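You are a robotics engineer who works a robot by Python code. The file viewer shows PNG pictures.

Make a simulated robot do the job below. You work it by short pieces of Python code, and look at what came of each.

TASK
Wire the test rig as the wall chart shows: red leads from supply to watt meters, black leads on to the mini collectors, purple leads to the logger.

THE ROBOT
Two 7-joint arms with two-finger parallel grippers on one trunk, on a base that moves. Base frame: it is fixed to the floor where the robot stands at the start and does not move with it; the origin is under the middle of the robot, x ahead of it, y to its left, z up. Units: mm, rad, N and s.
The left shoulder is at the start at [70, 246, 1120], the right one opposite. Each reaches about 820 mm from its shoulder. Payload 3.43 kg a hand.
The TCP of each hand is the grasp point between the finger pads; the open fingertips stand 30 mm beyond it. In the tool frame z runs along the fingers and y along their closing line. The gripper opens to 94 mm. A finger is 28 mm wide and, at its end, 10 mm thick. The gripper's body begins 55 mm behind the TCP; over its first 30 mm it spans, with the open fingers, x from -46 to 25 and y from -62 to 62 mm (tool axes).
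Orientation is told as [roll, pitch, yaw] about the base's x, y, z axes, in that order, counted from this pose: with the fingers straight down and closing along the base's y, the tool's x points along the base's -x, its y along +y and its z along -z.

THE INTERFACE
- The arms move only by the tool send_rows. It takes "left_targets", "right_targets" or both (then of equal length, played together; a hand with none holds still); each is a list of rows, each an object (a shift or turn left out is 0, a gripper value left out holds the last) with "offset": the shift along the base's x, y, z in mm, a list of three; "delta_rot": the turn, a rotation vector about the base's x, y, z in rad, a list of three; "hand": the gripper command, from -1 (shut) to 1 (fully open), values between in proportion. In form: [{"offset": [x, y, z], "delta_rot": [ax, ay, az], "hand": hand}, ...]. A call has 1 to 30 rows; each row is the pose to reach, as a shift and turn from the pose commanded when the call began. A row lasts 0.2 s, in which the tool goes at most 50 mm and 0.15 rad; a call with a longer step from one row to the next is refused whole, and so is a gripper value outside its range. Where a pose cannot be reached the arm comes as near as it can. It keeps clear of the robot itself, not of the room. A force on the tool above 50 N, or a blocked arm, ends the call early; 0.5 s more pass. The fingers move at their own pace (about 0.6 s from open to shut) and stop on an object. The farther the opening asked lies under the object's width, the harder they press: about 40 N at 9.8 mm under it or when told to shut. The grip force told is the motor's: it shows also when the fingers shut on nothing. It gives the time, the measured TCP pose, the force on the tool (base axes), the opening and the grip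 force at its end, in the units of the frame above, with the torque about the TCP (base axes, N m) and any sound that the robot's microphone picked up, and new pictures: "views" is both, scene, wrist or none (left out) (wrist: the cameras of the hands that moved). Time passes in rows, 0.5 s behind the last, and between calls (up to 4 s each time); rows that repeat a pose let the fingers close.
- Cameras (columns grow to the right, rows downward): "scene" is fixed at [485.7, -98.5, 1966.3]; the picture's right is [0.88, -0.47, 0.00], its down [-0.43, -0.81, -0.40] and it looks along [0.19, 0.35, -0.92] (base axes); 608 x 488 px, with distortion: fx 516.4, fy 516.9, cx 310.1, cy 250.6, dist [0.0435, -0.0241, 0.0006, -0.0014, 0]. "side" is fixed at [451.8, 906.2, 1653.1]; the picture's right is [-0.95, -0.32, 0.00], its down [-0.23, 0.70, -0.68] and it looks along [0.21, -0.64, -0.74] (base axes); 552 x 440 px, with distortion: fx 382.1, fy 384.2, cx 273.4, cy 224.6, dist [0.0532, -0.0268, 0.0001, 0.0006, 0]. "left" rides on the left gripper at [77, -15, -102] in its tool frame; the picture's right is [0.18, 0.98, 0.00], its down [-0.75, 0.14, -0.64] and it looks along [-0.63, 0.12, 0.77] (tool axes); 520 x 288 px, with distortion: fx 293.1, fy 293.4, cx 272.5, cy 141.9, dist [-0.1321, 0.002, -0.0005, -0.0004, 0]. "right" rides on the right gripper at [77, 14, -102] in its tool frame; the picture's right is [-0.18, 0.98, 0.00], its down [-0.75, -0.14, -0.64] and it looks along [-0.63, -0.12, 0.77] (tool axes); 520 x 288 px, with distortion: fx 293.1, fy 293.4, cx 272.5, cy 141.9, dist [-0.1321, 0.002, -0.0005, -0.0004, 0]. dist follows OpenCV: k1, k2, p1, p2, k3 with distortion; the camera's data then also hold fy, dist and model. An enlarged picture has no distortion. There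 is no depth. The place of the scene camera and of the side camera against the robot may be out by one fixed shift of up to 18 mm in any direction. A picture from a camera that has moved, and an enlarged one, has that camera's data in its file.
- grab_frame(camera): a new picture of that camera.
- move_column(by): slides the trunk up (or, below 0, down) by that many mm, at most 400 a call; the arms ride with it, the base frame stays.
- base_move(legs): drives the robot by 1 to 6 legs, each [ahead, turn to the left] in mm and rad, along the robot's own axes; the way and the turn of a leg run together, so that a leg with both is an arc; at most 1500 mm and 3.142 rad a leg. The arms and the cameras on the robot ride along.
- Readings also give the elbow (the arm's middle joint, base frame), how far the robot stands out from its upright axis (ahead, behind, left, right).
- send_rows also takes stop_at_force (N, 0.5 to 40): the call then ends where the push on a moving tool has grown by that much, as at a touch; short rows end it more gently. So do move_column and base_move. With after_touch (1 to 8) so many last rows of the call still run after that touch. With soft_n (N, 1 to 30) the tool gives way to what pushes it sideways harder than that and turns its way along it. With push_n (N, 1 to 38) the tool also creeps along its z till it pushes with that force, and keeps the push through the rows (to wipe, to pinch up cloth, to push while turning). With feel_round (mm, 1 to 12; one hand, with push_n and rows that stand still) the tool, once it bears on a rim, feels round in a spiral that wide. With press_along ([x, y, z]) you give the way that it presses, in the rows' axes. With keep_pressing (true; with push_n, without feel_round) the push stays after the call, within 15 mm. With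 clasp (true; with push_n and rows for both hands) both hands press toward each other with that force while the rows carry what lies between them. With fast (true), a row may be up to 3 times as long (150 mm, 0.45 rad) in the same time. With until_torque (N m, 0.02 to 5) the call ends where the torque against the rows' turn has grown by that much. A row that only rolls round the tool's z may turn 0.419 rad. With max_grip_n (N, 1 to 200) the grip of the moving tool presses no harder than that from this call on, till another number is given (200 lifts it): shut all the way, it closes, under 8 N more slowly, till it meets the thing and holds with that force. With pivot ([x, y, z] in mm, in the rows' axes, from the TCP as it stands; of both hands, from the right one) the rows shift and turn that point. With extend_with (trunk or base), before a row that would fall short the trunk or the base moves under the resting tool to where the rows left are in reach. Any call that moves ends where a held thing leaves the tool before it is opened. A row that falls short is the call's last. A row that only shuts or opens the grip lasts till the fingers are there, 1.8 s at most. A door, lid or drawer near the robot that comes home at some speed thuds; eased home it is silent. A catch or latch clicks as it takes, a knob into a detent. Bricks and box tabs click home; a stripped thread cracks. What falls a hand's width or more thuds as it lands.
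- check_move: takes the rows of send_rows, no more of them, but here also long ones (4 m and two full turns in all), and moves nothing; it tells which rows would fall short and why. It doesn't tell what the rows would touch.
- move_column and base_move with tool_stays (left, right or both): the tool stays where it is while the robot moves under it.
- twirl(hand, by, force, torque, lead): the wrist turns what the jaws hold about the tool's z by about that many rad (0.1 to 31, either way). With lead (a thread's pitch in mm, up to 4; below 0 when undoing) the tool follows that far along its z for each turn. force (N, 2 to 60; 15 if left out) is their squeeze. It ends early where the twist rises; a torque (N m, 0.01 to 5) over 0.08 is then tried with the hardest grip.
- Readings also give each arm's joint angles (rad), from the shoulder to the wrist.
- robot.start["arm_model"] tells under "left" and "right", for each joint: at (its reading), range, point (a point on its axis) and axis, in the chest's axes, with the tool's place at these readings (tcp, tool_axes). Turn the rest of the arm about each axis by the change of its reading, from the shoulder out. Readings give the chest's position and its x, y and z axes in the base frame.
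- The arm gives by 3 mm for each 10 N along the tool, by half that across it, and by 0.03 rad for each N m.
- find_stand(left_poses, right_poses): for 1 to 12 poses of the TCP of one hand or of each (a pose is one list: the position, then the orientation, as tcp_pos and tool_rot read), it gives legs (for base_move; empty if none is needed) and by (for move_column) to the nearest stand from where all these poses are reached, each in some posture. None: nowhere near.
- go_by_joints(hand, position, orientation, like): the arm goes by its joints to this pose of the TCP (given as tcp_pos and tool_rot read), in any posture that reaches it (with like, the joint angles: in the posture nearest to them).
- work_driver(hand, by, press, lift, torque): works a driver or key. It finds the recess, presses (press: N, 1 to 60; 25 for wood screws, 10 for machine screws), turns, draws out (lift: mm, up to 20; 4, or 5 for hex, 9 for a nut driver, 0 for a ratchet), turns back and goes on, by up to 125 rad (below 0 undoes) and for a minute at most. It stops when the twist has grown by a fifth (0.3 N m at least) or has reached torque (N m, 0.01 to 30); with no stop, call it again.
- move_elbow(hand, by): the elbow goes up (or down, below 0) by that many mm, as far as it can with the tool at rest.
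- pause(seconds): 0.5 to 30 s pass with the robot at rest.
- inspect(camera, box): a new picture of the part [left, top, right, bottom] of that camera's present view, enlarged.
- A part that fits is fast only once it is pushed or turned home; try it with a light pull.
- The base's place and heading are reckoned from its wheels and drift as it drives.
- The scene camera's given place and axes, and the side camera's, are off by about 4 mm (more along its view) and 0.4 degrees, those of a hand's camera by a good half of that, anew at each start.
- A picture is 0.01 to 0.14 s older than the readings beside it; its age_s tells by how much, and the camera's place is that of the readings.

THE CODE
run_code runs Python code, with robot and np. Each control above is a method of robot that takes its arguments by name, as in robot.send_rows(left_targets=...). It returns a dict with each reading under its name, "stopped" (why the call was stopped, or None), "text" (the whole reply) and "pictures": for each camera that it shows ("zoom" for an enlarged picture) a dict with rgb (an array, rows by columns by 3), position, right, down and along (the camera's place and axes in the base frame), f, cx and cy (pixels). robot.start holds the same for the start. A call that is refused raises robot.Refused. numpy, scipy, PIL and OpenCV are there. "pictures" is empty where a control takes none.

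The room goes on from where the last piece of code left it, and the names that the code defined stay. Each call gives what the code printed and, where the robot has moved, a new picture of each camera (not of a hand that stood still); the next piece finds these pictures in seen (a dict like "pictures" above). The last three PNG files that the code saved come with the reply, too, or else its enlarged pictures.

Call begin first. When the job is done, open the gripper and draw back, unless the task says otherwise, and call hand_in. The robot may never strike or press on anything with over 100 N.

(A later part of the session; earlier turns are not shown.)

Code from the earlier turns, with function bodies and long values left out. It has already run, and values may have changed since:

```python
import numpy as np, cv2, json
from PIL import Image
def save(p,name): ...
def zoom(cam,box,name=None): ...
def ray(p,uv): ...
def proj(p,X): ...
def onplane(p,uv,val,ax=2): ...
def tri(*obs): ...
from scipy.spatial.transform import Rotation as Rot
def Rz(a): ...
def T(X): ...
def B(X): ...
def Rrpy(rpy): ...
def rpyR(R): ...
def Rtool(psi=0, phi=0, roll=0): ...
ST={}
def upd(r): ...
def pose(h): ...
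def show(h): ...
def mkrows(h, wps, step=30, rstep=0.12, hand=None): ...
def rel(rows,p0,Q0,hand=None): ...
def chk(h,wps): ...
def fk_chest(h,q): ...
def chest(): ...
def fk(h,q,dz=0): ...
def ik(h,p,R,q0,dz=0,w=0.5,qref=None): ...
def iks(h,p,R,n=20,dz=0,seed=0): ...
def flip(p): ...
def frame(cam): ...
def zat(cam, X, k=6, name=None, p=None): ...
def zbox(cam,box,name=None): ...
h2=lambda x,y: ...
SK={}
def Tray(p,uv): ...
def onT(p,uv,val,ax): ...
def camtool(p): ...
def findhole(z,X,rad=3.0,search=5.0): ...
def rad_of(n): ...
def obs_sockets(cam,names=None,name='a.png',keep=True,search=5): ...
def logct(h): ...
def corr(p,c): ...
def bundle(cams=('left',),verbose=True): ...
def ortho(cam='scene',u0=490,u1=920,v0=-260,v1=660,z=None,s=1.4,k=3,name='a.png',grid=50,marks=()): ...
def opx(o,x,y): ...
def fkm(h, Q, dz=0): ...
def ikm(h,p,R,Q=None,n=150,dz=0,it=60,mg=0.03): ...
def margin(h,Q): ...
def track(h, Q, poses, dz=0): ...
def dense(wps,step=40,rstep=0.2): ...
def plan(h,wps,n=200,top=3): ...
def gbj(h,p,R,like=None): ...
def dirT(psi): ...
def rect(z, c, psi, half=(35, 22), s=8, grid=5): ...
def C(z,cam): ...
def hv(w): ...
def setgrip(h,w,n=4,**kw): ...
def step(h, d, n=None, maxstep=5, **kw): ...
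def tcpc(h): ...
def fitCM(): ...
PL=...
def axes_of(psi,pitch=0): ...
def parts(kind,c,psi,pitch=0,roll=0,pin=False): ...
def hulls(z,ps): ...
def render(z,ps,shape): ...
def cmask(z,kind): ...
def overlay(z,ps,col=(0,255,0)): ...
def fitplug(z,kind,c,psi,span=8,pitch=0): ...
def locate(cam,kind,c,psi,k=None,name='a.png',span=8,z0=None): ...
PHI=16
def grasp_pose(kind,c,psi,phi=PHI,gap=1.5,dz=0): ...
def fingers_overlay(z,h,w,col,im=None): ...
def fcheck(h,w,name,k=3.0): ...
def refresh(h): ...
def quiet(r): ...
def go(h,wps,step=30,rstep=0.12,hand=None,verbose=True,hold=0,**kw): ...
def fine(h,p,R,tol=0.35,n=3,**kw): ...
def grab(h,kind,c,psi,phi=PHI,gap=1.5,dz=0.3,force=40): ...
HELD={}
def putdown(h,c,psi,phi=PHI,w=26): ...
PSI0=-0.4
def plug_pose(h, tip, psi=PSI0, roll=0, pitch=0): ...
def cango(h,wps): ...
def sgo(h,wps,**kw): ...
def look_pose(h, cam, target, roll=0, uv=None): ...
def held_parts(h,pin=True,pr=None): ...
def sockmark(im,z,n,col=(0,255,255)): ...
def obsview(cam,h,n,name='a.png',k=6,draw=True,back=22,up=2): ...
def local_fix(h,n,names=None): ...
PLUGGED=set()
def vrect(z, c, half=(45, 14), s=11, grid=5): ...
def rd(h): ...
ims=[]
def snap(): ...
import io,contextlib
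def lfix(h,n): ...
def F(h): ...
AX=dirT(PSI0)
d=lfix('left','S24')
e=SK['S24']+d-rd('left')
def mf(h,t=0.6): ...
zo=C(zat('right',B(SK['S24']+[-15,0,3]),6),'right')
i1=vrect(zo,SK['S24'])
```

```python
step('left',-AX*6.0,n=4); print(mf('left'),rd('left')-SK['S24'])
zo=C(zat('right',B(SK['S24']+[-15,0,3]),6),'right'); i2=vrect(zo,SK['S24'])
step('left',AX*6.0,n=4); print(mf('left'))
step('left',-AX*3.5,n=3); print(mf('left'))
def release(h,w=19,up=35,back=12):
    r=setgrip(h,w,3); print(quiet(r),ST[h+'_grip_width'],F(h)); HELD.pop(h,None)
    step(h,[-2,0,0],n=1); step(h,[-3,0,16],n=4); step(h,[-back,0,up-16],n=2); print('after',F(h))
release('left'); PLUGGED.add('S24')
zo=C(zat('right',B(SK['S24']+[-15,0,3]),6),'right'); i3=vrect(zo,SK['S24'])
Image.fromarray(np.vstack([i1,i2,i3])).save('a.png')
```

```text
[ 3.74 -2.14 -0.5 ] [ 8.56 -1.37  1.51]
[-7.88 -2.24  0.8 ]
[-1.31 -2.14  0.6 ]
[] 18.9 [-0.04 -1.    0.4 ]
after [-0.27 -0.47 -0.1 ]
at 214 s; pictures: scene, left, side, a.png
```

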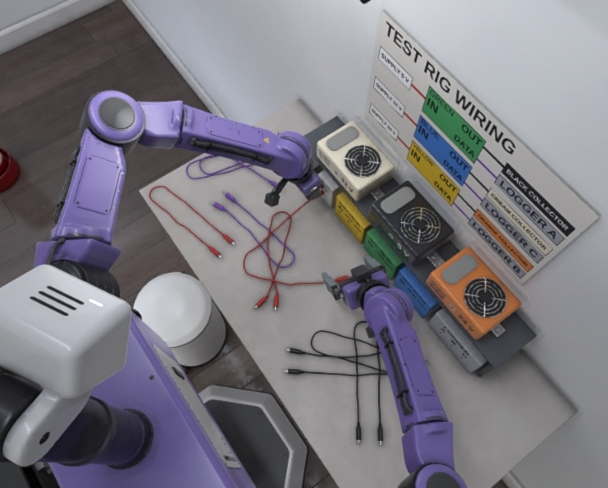

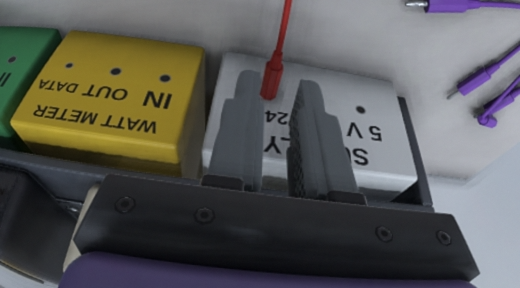

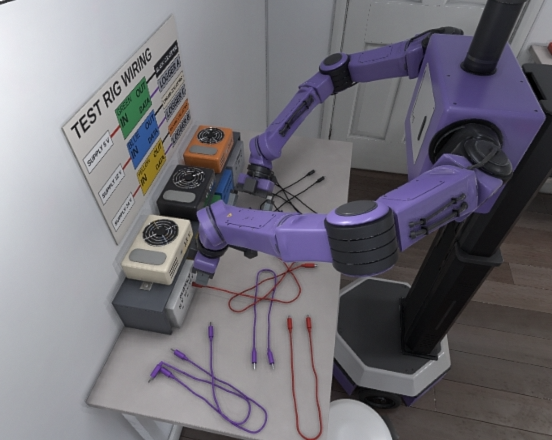

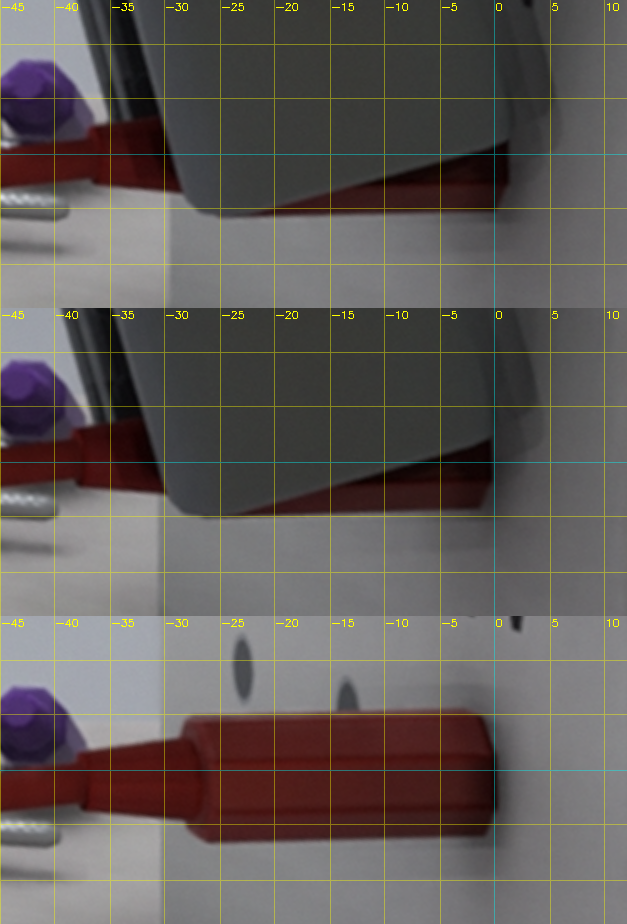

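```python
for grp in (['S5','S12','S24'],['YI','YO','YD'],['GI','GO','GD'],['BI','BO','BD'],['LA','LB','LC']):
    P=np.array([SK[n] for n in grp]); v=P[:,1]+[-34,0,34]
    w=[1,1,0] if grp[0]=='S5' else [1,1,1]
    v0=np.average(v,weights=w); z0=np.average(P[:,2],weights=w)
    for i,n in enumerate(grp): SK[n]=np.array([SK[n][0],v0+34-34*i,z0])
SK['S24'][0]=876.7
for n in SK: print(n,SK[n])
def hover(h,kind,c,psi,phi=PHI,w=30,via=(),dz=28):
    p,R=grasp_pose(kind,[c[0],c[1],0],psi,phi,dz=dz)
    return sgo(h,list(via)+[(p+[0,0,40],R),(p,R)],hand=hv(w))
def pick(h,kind,c,psi,phi=PHI,gap=0.0,force=40,name='a.png',span=8):
    c,psi=locate(h,kind,c,psi,name=name,span=span)
    p,R=grasp_pose(kind,c,psi,phi,gap)
    refresh(h)
    if np.linalg.norm((p-pose(h)[0])[:2])>4 or np.linalg.norm(Rot.from_matrix(R@pose(h)[1].T).as_rotvec())>0.1:
        go(h,[(p+[0,0,26],R)],verbose=False,step=10); c,psi=locate(h,kind,c,psi,name=name,span=4); p,R=grasp_pose(kind,c,psi,phi,gap)
    go(h,[(p+[0,0,16],R),(p+[0,0,7],R)],step=5,verbose=False,stop_at_force=4)
    if ST['stopped']: print('early touch'); return False
    r=robot.send_rows(**{h+'_targets':[{'offset':[0,0,-float(i)]} for i in range(1,13)]},stop_at_force=2.5); upd(r)
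    zt=tcpc(h)[0][2]; print('touch' if r['stopped'] else 'no touch',round(zt-p[2],2))
    if zt-p[2]>2.5: print('too high'); return False
    step(h,[0,0,0.7],n=1)
    r=upd(robot.send_rows(**{h+'_targets':[{'hand':-1}]*2},max_grip_n=force)); refresh(h); show(h)
    s,co=np.sin(np.radians(phi)),np.cos(np.radians(phi)); ff=14*co+30*s+gap-PL[kind]['L']/2+2.3; dn=14*abs(s)+30*co-5.5+DZB
    HELD[h]=dict(kind=kind,c=np.array([-ff*co+dn*s,0,ff*s+dn*co]),ax=np.array([-co,0,s])); print(HELD[h]['c'])
    return ST[h+'_grip_width']>8
DZB=1.6
sgo('right',[(B([740,-20,960]),Rtool(70,45)),(B([720,-120,1000]),Rtool(70,40))])
cs,ps=locate('scene','R',[775,135],-25,name='b.png',span=20)
hover('left','R',cs,ps,via=[(B([800,320,940]),Rtool(0,16))])
```

```text
S5 [877.24 410.72 838.94]
S12 [876.9  376.72 838.94]
S24 [876.7  342.72 838.94]
YI [876.48 273.12 839.  ]
YO [875.55 239.12 839.  ]
YD [875.19 205.12 839.  ]
GI [874.78 156.64 839.38]
GO [874.39 122.64 839.38]
GD [873.47  88.64 839.38]
CK [895.2  126.11 938.4 ]
BI [873.05  40.42 839.82]
BO [872.65   6.42 839.82]
BD [872.16 -27.58 839.82]
CC [895.2  324.07 938.96]
LA [874.72 -95.95 838.19]
LB [ 874.65 -129.95  838.19]
LC [ 874.74 -163.95  838.19]
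CO [893.84 -74.85 936.2 ]
right uvz [ 718.83 -119.26 1002.49] rpy [ -0.27 -40.09  70.13] F [-0.2   0.03  0.3 ] M [ 0.01 -0.03  0.  ] w 93.9 gf 0.0 q [ 1.53  1.18  1.42  2.15 -1.23 -0.87 -0.13] stop None
scene plug [782.89 138.44 806.5 ] -21.1 fill 0.981
left uvz [773.16 143.87 862.35] rpy [  0.07 -16.05 -21.14] F [-0.29  0.85 -0.3 ] M [-0.02 -0.03  0.01] w 29.8 gf 0.0 q [ 1.76  0.58  0.86  1.79 -1.58 -0.89  1.2 ] stop None
at 220 s; pictures: scene, right, left, side, b.png
```

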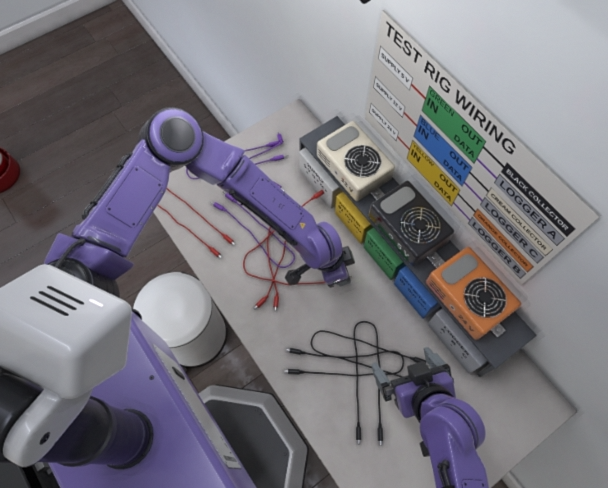

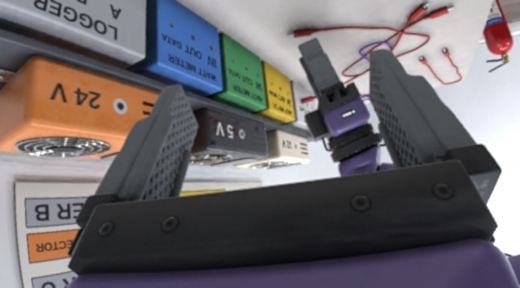

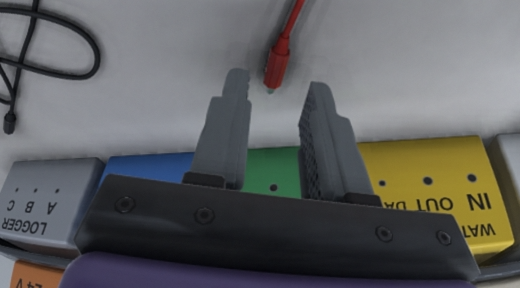

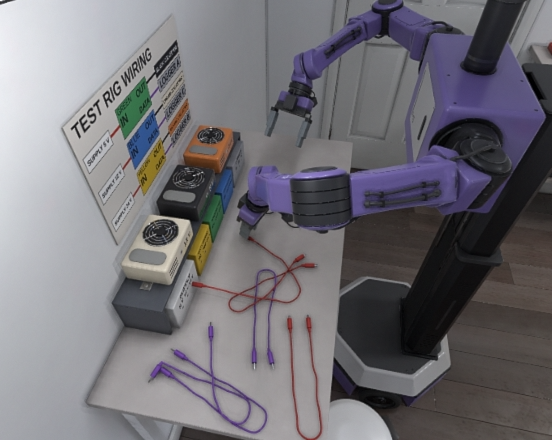

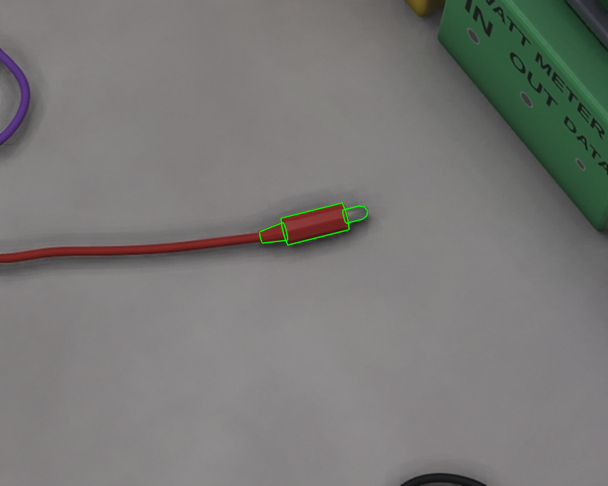

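```python
def approach(h,n,via=(),stand=8,roll=0,step_=14):
    p,R=plug_pose(h,SK[n]+[-stand,0,0],roll=roll)
    return sgo(h,list(via)+[(p+B([-30,0,25]),R),(p+B([-14,0,0]),R),(p,R)],step=step_,stop_at_force=None) if False else sgo(h,list(via)+[(p+B([-30,0,25]),R),(p+B([-14,0,0]),R)],step=step_) and go(h,[(p,R)],step=4,stop_at_force=5,verbose=False)
def observe(o,cam,n,via=()):
    pp,RR=look_pose(o,np.array(cam,float),SK[n]+[-25,0,0])
    return sgo(o,list(via)+[(pp+B([-10,0,60]),RR),(pp,RR)],step=25,hand=1)
def side(o,h,n,name='a.png',back=15,half=(45,14)):
    z=C(zat(o,B(SK[n]+[-back,0,3]),6 if np.linalg.norm(T(frame(o)['position'])-SK[n])>280 else 4.5),o); im=vrect(z,SK[n],half)
    if name: Image.fromarray(im).save(name)
    return im
if pick('left','R',cs,ps,name='b.png'):
    R=pose('left')[1]; step('left',[0,0,20],n=4)
    approach('left','YI',via=[(B([775,160,890]),R),(B([790,260,900]),Rtool(0,16))])
    observe('right',[745,-40,895],'YI')
    d=lfix('left','YI'); print('to go',SK['YI']+d-rd('left')); side('right','left','YI')
```

```text
left plug [780.87 139.79 806.5 ] -21.7 fill 0.959
touch -1.47
left uvz [773.34 142.8  832.7 ] rpy [  0.14 -15.95 -21.58] F [-0.61 -0.02  0.8 ] M [0.   0.01 0.  ] w 9.8 gf 40.0 q [ 1.68  0.56  0.86  1.74 -1.64 -0.85  1.2 ] stop None
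[-3.14  0.   30.86]
left uvz [821.54 271.81 864.61] rpy [ -0.15 -15.99  -0.02] F [-0.18  0.13  0.3 ] M [-0.02 -0.01 -0.01] w 9.8 gf 40.0 q [ 1.79  0.78  0.8   1.66 -1.48 -0.89  1.2 ] stop None
right uvz [789.34  79.53 880.1 ] rpy [  1.83 -46.43  75.5 ] F [-0.5   0.07 -0.6 ] M [-0.01 -0.03  0.01] w 93.9 gf 0.1 q [ 1.24  0.41  1.44  1.45 -1.31 -0.59 -0.35] stop None
['S5 [-0.01  0.24]', 'S12 [-0.04  0.29]', 'YO [-0.05  0.37]', 'YD [0.08 0.33]', 'GI [-0.11  0.02]']
to go [ 8.16 -0.88 -1.37]
at 234 s; pictures: scene, right, left, side, b.png, a.png
```

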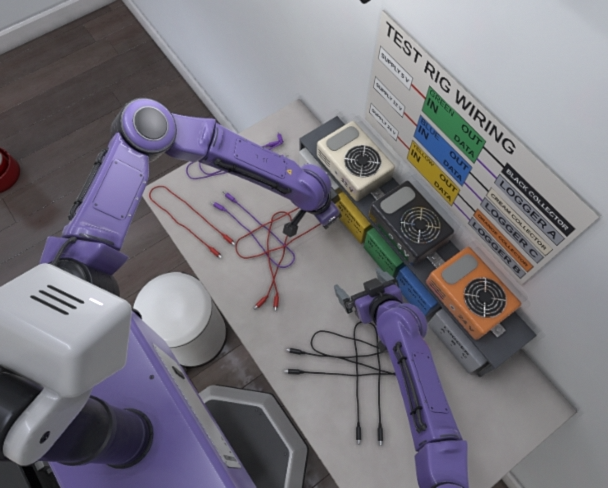

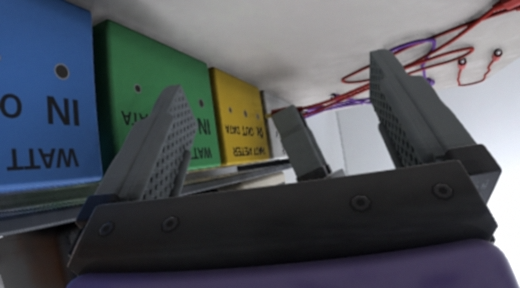

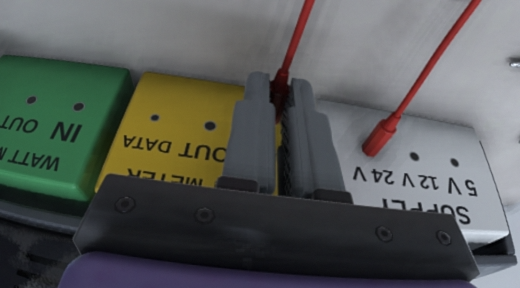

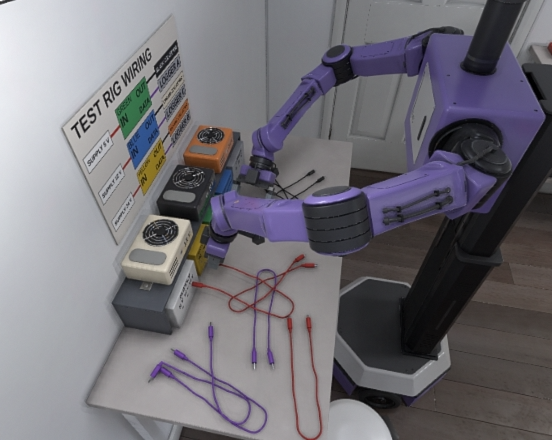

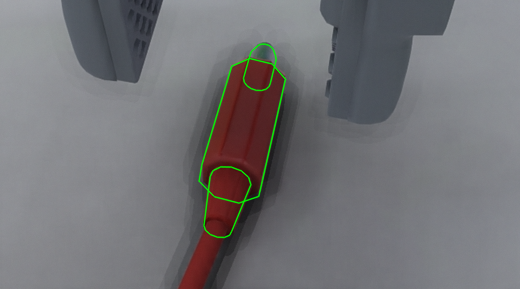

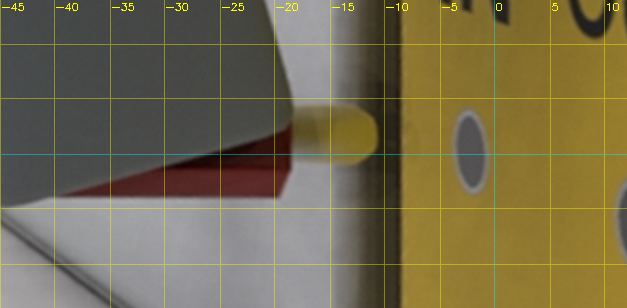

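```python
def push_in(h,n,e,fmax=14.5):
    # e: tip-to-socket vector in the table frame
    pin=PL[HELD[h]['kind']]['pin']; step(h,[max(e[0]-3,0),e[1],e[2]],n=3); s=-min(3,e[0]); snapd=False; lat=np.zeros(3); f0=mf(h)
    while s<pin+11:
        ds=2.0 if s<2 else 2.5
        r=upd(robot.send_rows(**{h+'_targets':[{'offset':[float(x) for x in B(AX*ds*t+lat*t)]} for t in(0.5,1,1,1,1)]})); s+=ds
        hd=[l for l in quiet(r)]; f=F(h); dep=s+f[0]/1.85
        print(f'  s {s:.1f} depth~{dep:.1f} F',f,hd or '')
        if any('snap' in l or 'click' in l for l in hd): snapd=True
        lat=np.r_[0,np.clip(np.where(np.abs(f[1:])>1.2,f[1:]*0.25,0),-0.7,0.7)]
        if f[0]<-9 and dep<2.0: print('MISS'); return False
        if f[0]<-fmax or (snapd and f[0]<-11): break
    print('snap' if snapd else 'NO SNAP',rd(h)-SK[n]); return snapd
def finish(h,n,o=None,name='a.png',w=19,pull=True):
    f=mf(h)
    if pull:
        step(h,AX*(f[0]-2.5)/1.9+np.r_[0,f[1:]*0.2],n=4); f=mf(h); print('pull',f)
        r=step(h,AX*(f[0]+10)/1.9,n=4); f=mf(h); print('press',f)
    step(h,AX*(f[0]+1.5)/1.9,n=3); print('rest',mf(h))
    release(h,w); PLUGGED.add(n)
    if o: side(o,h,n,name)
e=SK['YI']+d-rd('left')
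if push_in('left','YI',e): finish('left','YI','right')
```

```text
s -1.0 depth~-0.9 F [ 0.13  0.18 -0.2 ] 
  s 1.0 depth~0.6 F [-0.67  1.71 -0.6 ] 
  s 3.0 depth~1.9 F [-2.01 -0.63 -1.6 ] 
  s 5.5 depth~3.0 F [-4.6   1.04 -0.1 ] 
  s 8.0 depth~4.4 F [-6.71  0.43 -0.2 ] 
  s 10.5 depth~5.2 F [-9.78 -0.66  0.3 ] 
  s 13.0 depth~8.6 F [-8.19  2.85  0.  ] ['heard: snap']
  s 15.5 depth~9.1 F [-11.88   0.24   0.3 ] 
snap [ 9.53 -0.23 -0.33]
pull [ 4.76 -2.07 -2.3 ]
press [-11.09   0.13   1.1 ]
rest [-0.8 -0.7 -0.6]
[] 18.8 [ 0.16 -0.32 -0.1 ]
after [ 0.19 -0.83 -0.3 ]
at 253 s; pictures: scene, left, side, a.png
```

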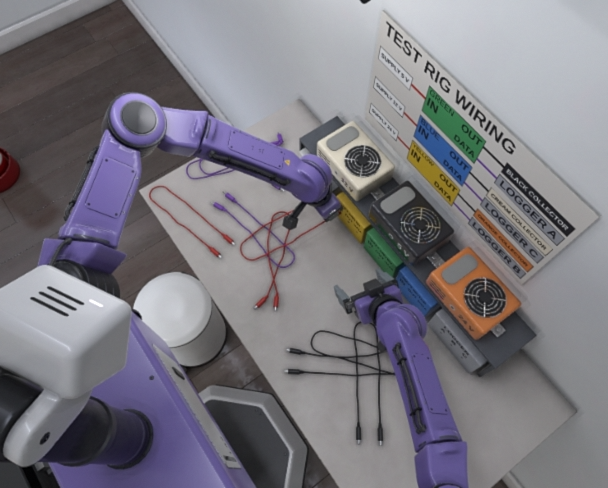

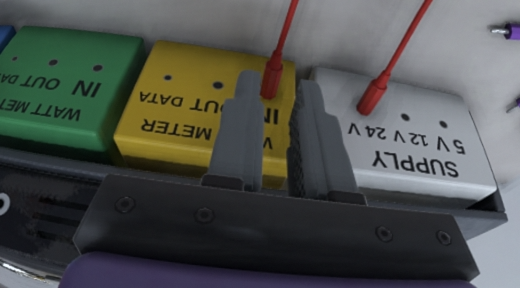

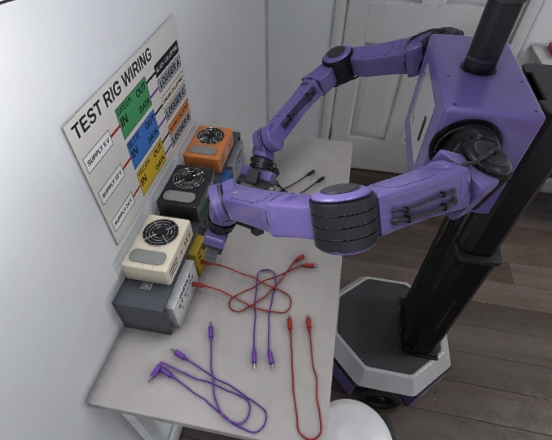

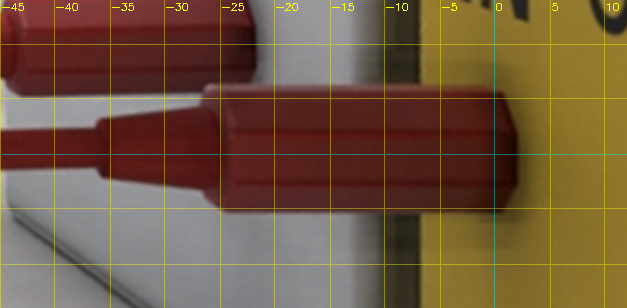

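```python
def rpark(): return sgo('right',[(B([740,-40,980]),Rtool(70,42)),(B([700,-220,1020]),Rtool(60,35))],verbose=False)
def lpark(via=()): return sgo('left',list(via)+[(B([720,450,1020]),Rtool(-20,16)),(B([620,620,1060]),Rtool(-20,16))],verbose=False,step=40)
rpark(); lpark([(B([790,280,960]),Rtool(0,16))])
O=ortho(v0=-20,v1=660,s=1.5)
```

```text
at 260 s; pictures: scene, right, left, side, a.png
```

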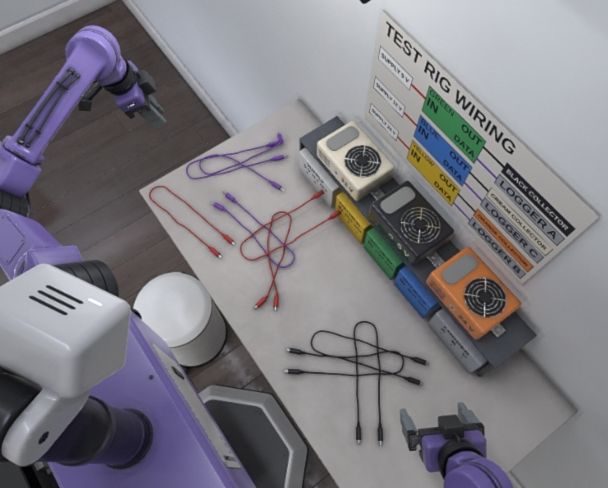

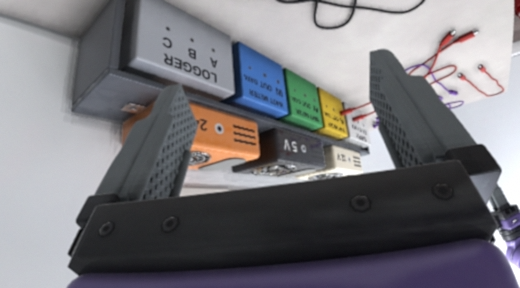

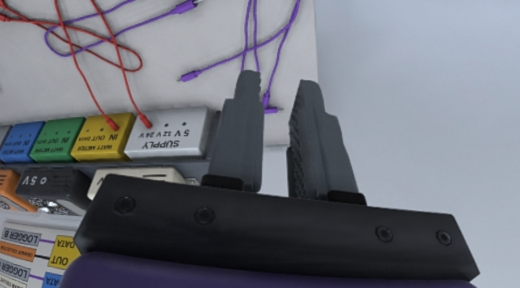

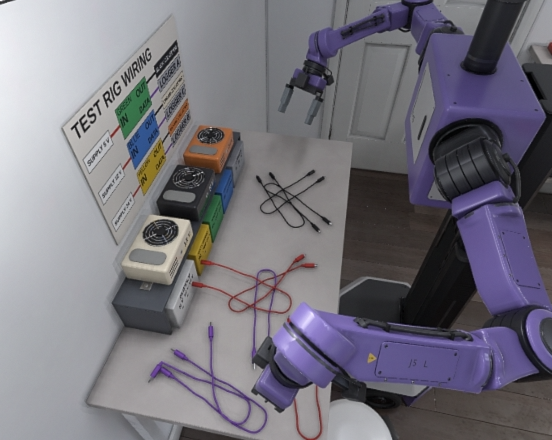

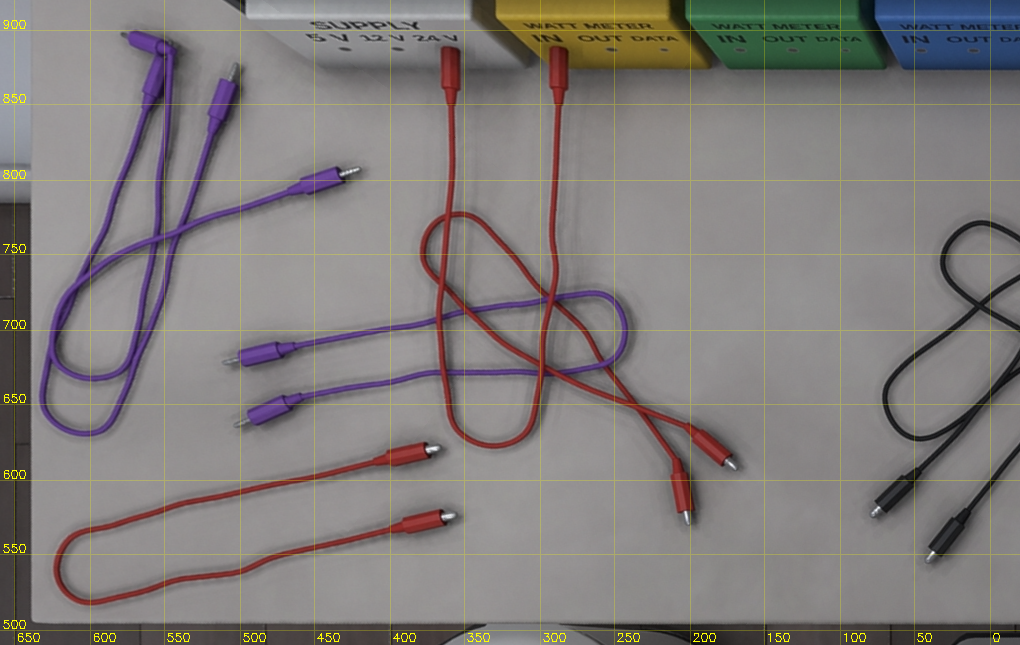

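```python
cs,ps=locate('scene','R',[620,186],-128,name=None,span=10)
hover('left','R',cs,ps,via=[(B([640,450,1020]),Rtool(-60,16)),(B([640,260,950]),Rtool(-120,16))])
if pick('left','R',cs,ps,name='b.png'):
    R=pose('left')[1]; step('left',[0,0,20],n=4)
    sgo('left',[(B([630,70,880]),Rtool(-105,16)),(B([650,-30,940]),Rtool(-100,16))],step=10)
zbox('side',[130,150,360,400],'a.png')
```

```text
scene plug [621.81 185.23 806.5 ] -130.4 fill 0.941
left uvz [628.13 193.4  861.38] rpy [  -0.29  -15.83 -130.35] F [-0.75 -0.3   0.9 ] M [-0.01  0.03 -0.02] w 29.8 gf 0.1 q [ 1.89  0.84  0.68  2.06 -1.1  -0.94 -1.08] stop None
left plug [623.44 190.16 806.5 ] -130.5 fill 0.953
touch 5.58
too high
at 267 s; pictures: scene, left, side, b.png, a.png
```

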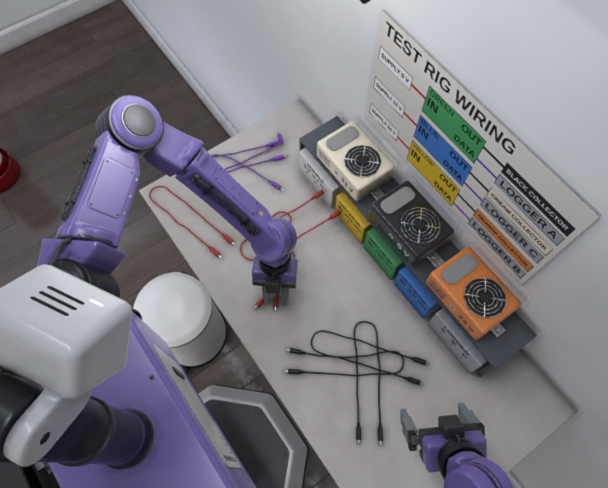

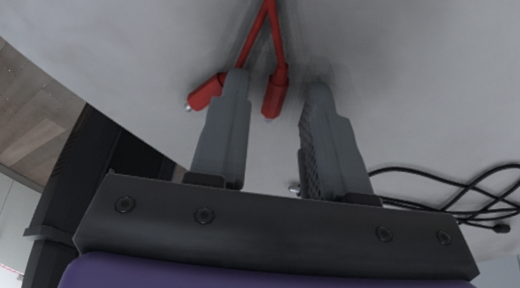

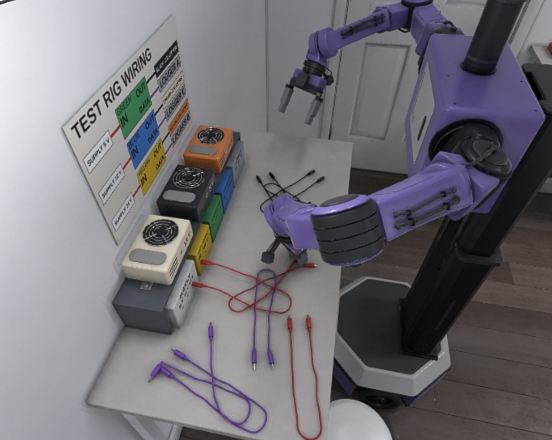

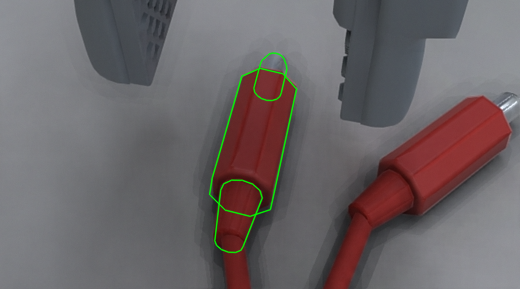

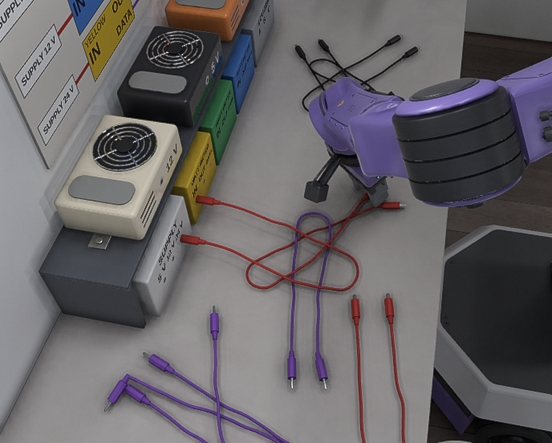

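```python
def pick(h,kind,c,psi,phi=PHI,gap=0.0,force=40,name='a.png',span=8,w=None,lat=0.0):
    c,psi=locate(h,kind,c,psi,name=name,span=span)
    p,R=grasp_pose(kind,c,psi,phi,gap)
    refresh(h)
    if np.linalg.norm((p-pose(h)[0])[:2])>6 or np.linalg.norm(Rot.from_matrix(R@pose(h)[1].T).as_rotvec())>0.1:
        go(h,[(p+[0,0,26],R)],verbose=False,step=10); c,psi=locate(h,kind,c,psi,name=name,span=4); p,R=grasp_pose(kind,c,psi,phi,gap)
    p=p+B(dirT(psi+90))*lat
    go(h,[(p+[0,0,18],R)]*1+[(p+[0,0,16],R),(p+[0,0,5],R)],step=4,verbose=False,stop_at_force=4,hand=None if w is None else hv(w))
    if ST['stopped']: print('early touch'); return False
    r=robot.send_rows(**{h+'_targets':[{'offset':[0,0,-float(i)]} for i in range(1,13)]},stop_at_force=2.5); upd(r)
    zt=tcpc(h)[0][2]; print('touch' if r['stopped'] else 'no touch',round(zt-p[2],2))
    if zt-p[2]>1.8: print('too high'); return False
    step(h,[0,0,0.7],n=1)
    r=upd(robot.send_rows(**{h+'_targets':[{'hand':-1}]*2},max_grip_n=force)); refresh(h); show(h)
    s,co=np.sin(np.radians(phi)),np.cos(np.radians(phi)); ff=14*co+30*s+gap-PL[kind]['L']/2+FWB[h]; dn=14*abs(s)+30*co-5.5+DZB
    HELD[h]=dict(kind=kind,c=np.array([-ff*co+dn*s,0,ff*s+dn*co]),ax=np.array([-co,0,s]))
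    return 8<ST[h+'_grip_width']<11.5
FWB={'left':2.3,'right':2.3}
step('left',[0,0,22],n=4)
if pick('left','R',[623.4,190.2],-130.5,name='b.png',w=19,lat=1.5):
    R=pose('left')[1]; step('left',[0,0,20],n=4)
    sgo('left',[(B([630,70,880]),Rtool(-105,16)),(B([650,-30,940]),Rtool(-100,16))],step=10)
zbox('side',[130,150,360,400],'a.png')
```

```text
left plug [623.65 189.6  806.5 ] -130.6 fill 0.958
touch -0.31
left uvz [629.67 196.46 833.97] rpy [   0.2   -16.31 -130.54] F [ 0.   -0.71 -0.2 ] M [0.04 0.02 0.02] w 9.9 gf 40.6 q [ 1.81  0.82  0.68  2.01 -1.13 -0.88 -1.12] stop None
left uvz [649.68 -30.97 940.74] rpy [  0.07 -16.04 -99.99] F [ 0.45  0.34 -0.1 ] M [-0.01  0.    0.01] w 9.9 gf 39.9 q [ 1.98  0.21  0.94  1.9  -0.98 -0.81 -0.15] stop None
at 281 s; pictures: scene, left, side, b.png, a.png
```

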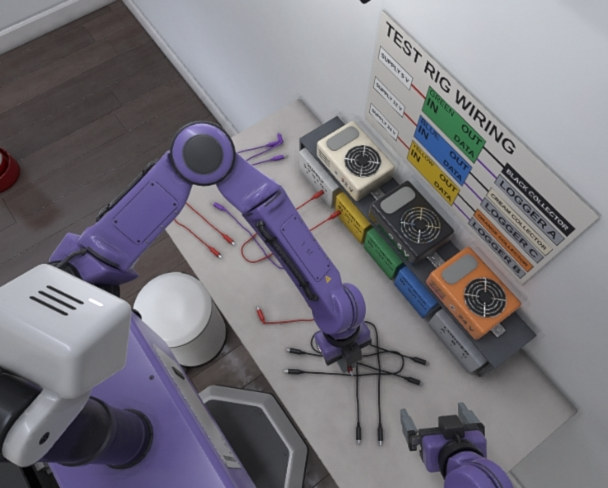

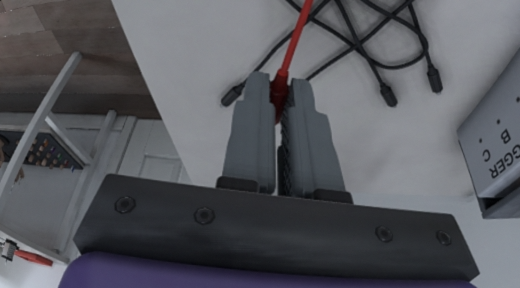

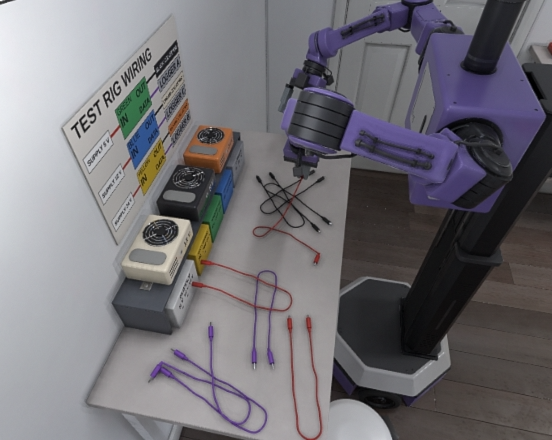

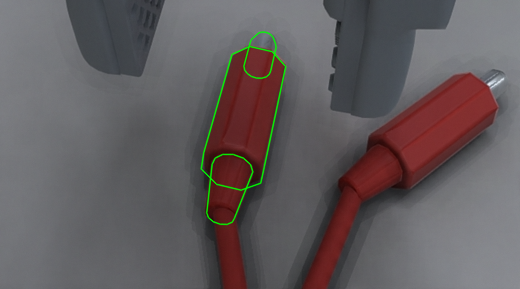

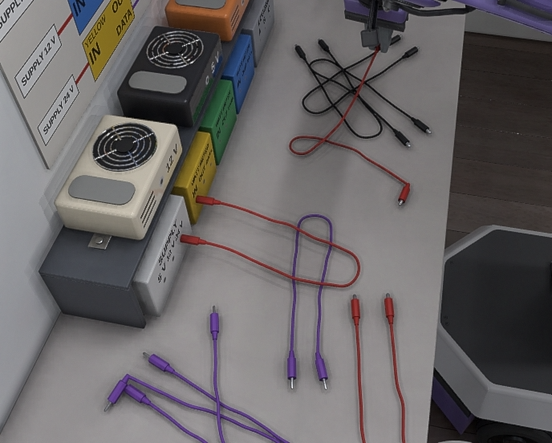

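```python
ok=sgo('left',[(B([700,60,1100]),Rtool(-70,25)),(B([750,110,1280]),Rtool(-30,45)),(B([830,110,1390]),Rtool(0,55))],step=14)
upd(robot.pause(seconds=4)); zbox('side',[130,100,360,350],'b.png')
if ok:
    ok=sgo('left',[(B([830,110,1325]),Rtool(0,55)),(B([765,125,1295]),Rtool(0,50)),(B([715,170,1230]),Rtool(0,35)),(B([715,260,1110]),Rtool(0,20)),(B([750,350,980]),Rtool(0,16))],step=12)
if ok:
    approach('left','S12',stand=16)
    observe('right',[745,0,930],'S12',via=[(B([740,-40,990]),Rtool(70,42))])
    d=lfix('left','S12'); print('to go',SK['S12']+d-rd('left')); side('right','left','S12')
```

```text
left uvz [ 830.68  109.62 1391.49] rpy [  0.01 -55.14  -0.15] F [ 0.28 -0.14  0.4 ] M [-0.01 -0.03  0.02] w 9.9 gf 40.4 q [ 2.74  0.44  0.97  1.62 -1.04 -1.25  1.43] stop None
left uvz [749.73 350.59 979.11] rpy [ -0.1  -15.93  -0.09] F [-0.58  0.18 -0.8 ] M [0.01 0.06 0.01] w 9.9 gf 40.6 q [ 2.26  1.25  0.66  2.03 -1.35 -1.23  1.09] stop None
left uvz [813.8  376.76 868.16] rpy [ -0.04 -15.78  -0.06] F [-0.28 -0.57  0.9 ] M [ 0.   -0.04  0.  ] w 9.9 gf 40.3 q [ 1.89  0.97  0.68  1.62 -1.38 -0.83  0.87] stop None
right uvz [784.77 121.48 908.57] rpy [  1.86 -43.15  78.2 ] F [ 0.04  0.3  -0.9 ] M [-0.05 -0.01  0.03] w 93.9 gf 0.0 q [ 1.35  0.29  1.39  1.41 -1.26 -0.68 -0.24] stop None
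['YO [-1.15  0.02]']
to go [16.09 -0.03  0.11]
at 313 s; pictures: scene, right, left, side, b.png, a.png
```

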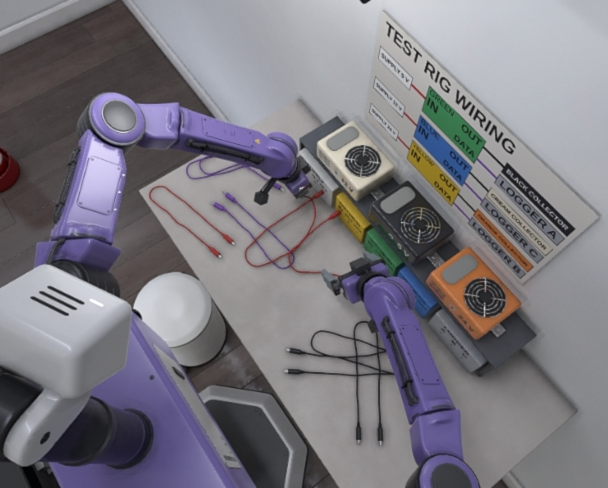

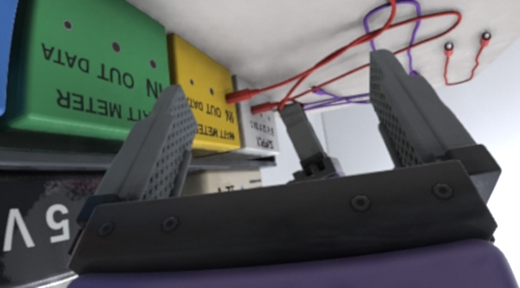

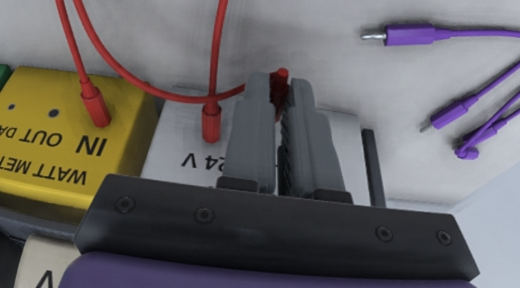

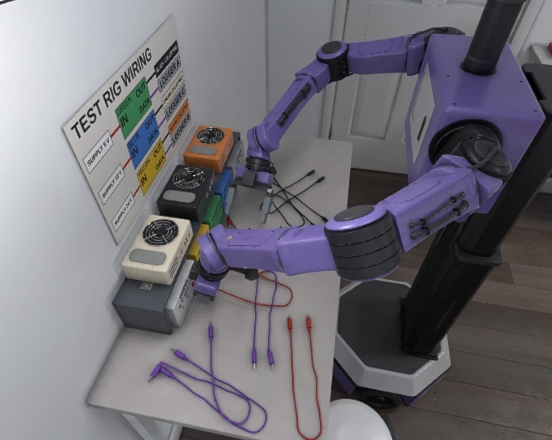

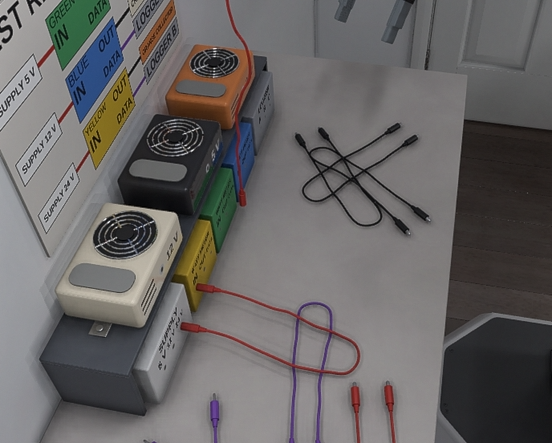

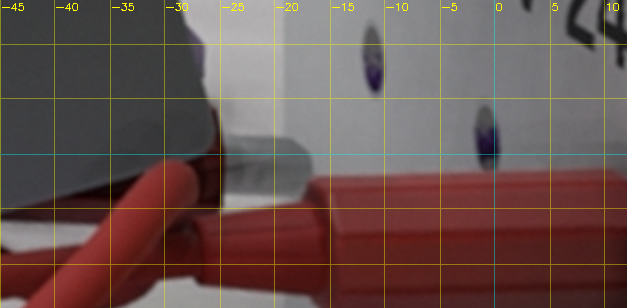

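```python
p,R=plug_pose('left',SK['S12']+[-100,10,10])
go('left',[(pose('left')[0]+B([-20,0,10]),R),(p,R)],step=10)
zat('scene',B([780,290,815]),3.2,'b.png'); zat('right',B([780,330,825]),2.5,'c.png')
```

```text
left uvz [743.77 387.44 878.04] rpy [ -0.08 -16.    -0.18] F [-0.55 -0.33  1.4 ] M [ 0.01 -0.01  0.03] w 9.9 gf 39.7 q [ 2.05  1.23  0.57  1.91 -1.58 -0.92  0.98] stop None
at 316 s; pictures: scene, left, side, b.png, c.png
```

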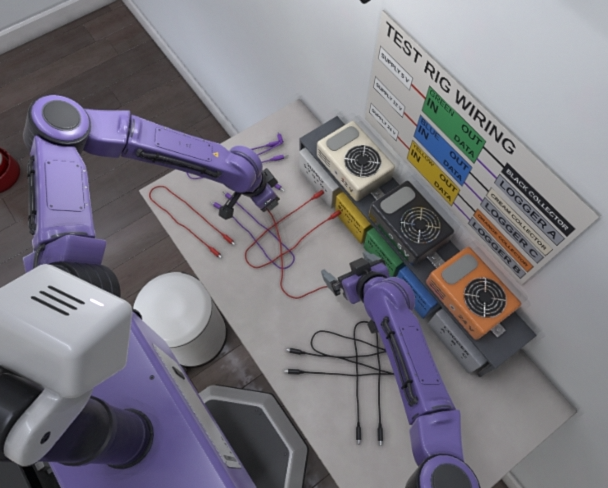

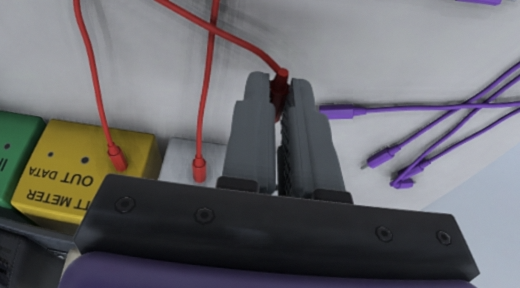

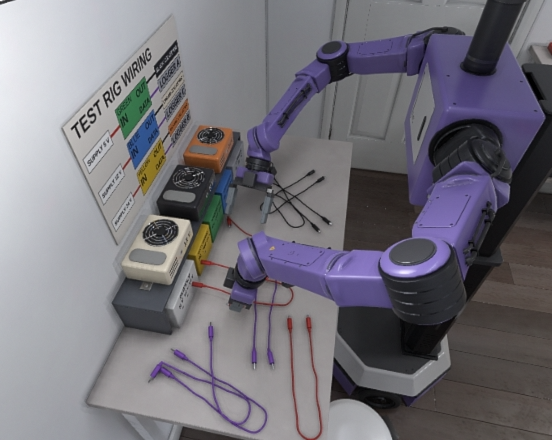

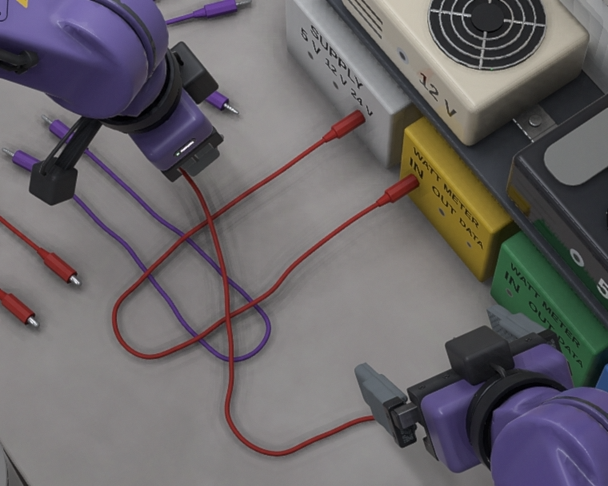

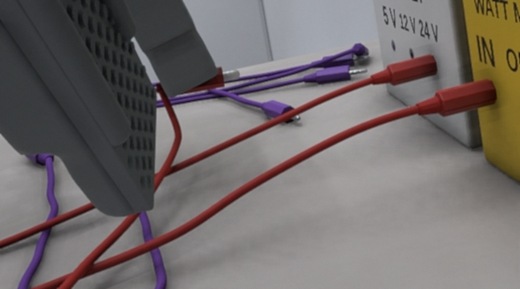

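```python
p,R=plug_pose('left',SK['S12']+[-45,14,2]); go('left',[(p,R)],step=8,verbose=False)
d0=lfix('left','S12')
p,R=plug_pose('left',SK['S12']+[-12,0,2]); go('left',[(p+B([-14,0,0]),R),(p,R)],step=6,verbose=False,stop_at_force=5)
d=lfix('left','S12'); print('to go',SK['S12']+(d if d is not None else 0)-rd('left')); side('right','left','S12')
zat('right',B([830,370,835]),4,'c.png')
```

```text
['YO [-0.17  1.63]']
['YO [-0.48  0.5 ]']
to go [12.06 -0.61 -1.22]
at 320 s; pictures: scene, left, side, a.png, c.png
```

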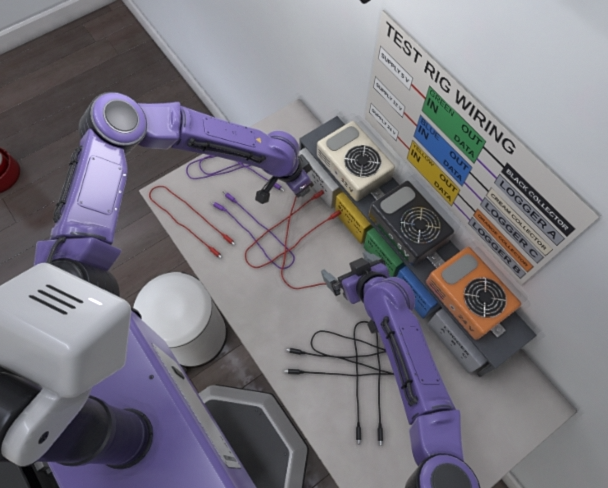

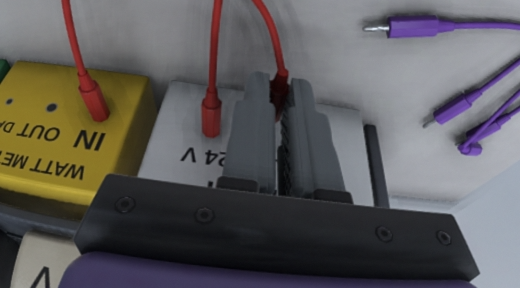

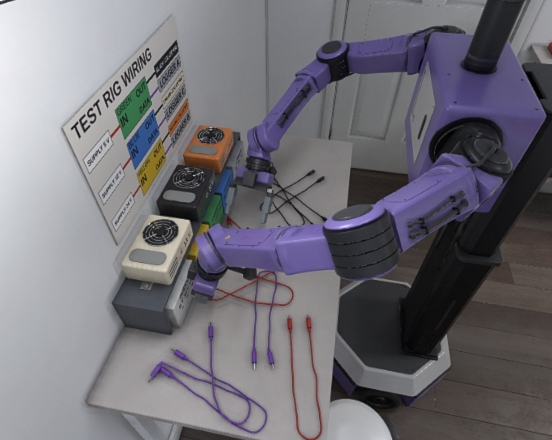

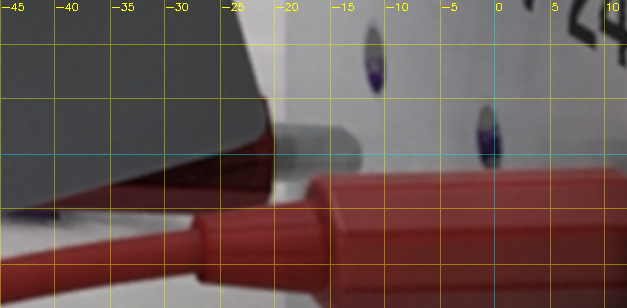

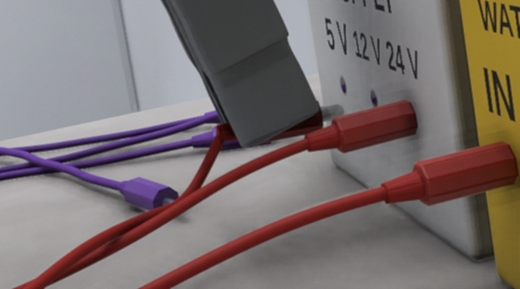

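```python
def repitch(h,deg):
    # the held plug points deg below level: turn the tool about the tip and mend the model
    H=HELD[h]; m=PL[H['kind']]; Lt=m['L']/2+m['pin']; refresh(h); p,R=pose(h); tl=H['c']+H['ax']*Lt; tip=p+R@tl
    Q=Rot.from_rotvec(-R[:,1]*np.radians(deg)).as_matrix(); R2=Q@R
    H['ax']=R2.T@(R@H['ax']); H['c']=tl-H['ax']*Lt
    go(h,[(tip-R2@tl,R2)],step=3,rstep=0.02,verbose=False)
repitch('left',2)
step('left',[4,-0.6,1.3],n=2)
d=lfix('left','S12'); e=SK['S12']+d-rd('left'); print(e); side('right','left','S12')
```

```text
['YO [-0.71  0.5 ]']
[ 7.05  0.63 -0.81]
at 322 s; pictures: scene, side, a.png
```

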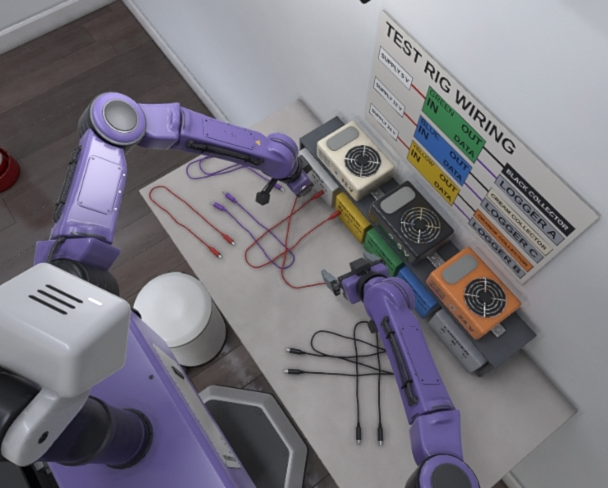

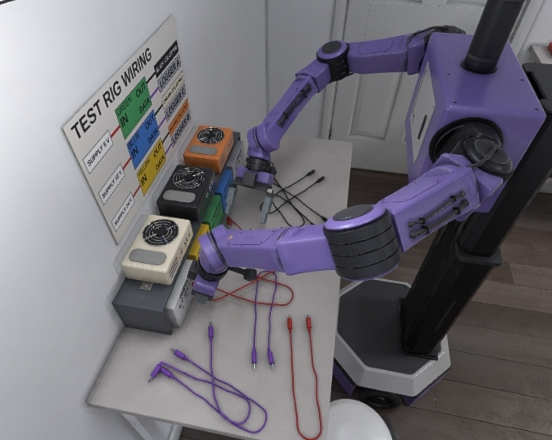

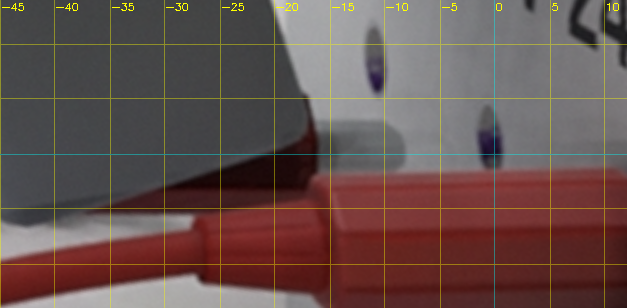

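```python
if push_in('left','S12',np.array([7.6,0.5,0.6])): finish('left','S12','right')
```

```text
s -1.0 depth~-1.5 F [-0.99  0.14 -0.4 ] 
  s 1.0 depth~0.7 F [-0.61  0.69  0.8 ] 
  s 3.0 depth~2.1 F [-1.62  0.73  0.9 ] 
  s 5.5 depth~2.4 F [-5.66  0.69  0.3 ] 
  s 8.0 depth~4.5 F [-6.53 -0.51  0.9 ] 
  s 10.5 depth~5.2 F [-9.78 -0.66  1.6 ] 
  s 13.0 depth~8.9 F [-7.65 -0.55  0.8 ] ['heard: snap']
  s 15.5 depth~8.9 F [-12.15   0.48   1.5 ] 
snap [9.24 0.59 2.37]
pull [ 2.77 -0.39  0.2 ]
press [-11.12  -0.07  -0.2 ]
rest [-0.13 -0.18 -2.4 ]
[] 18.7 [ 1.13  0.15 -0.8 ]
after [0.59 0.62 0.4 ]
at 342 s; pictures: scene, left, side, a.png
```

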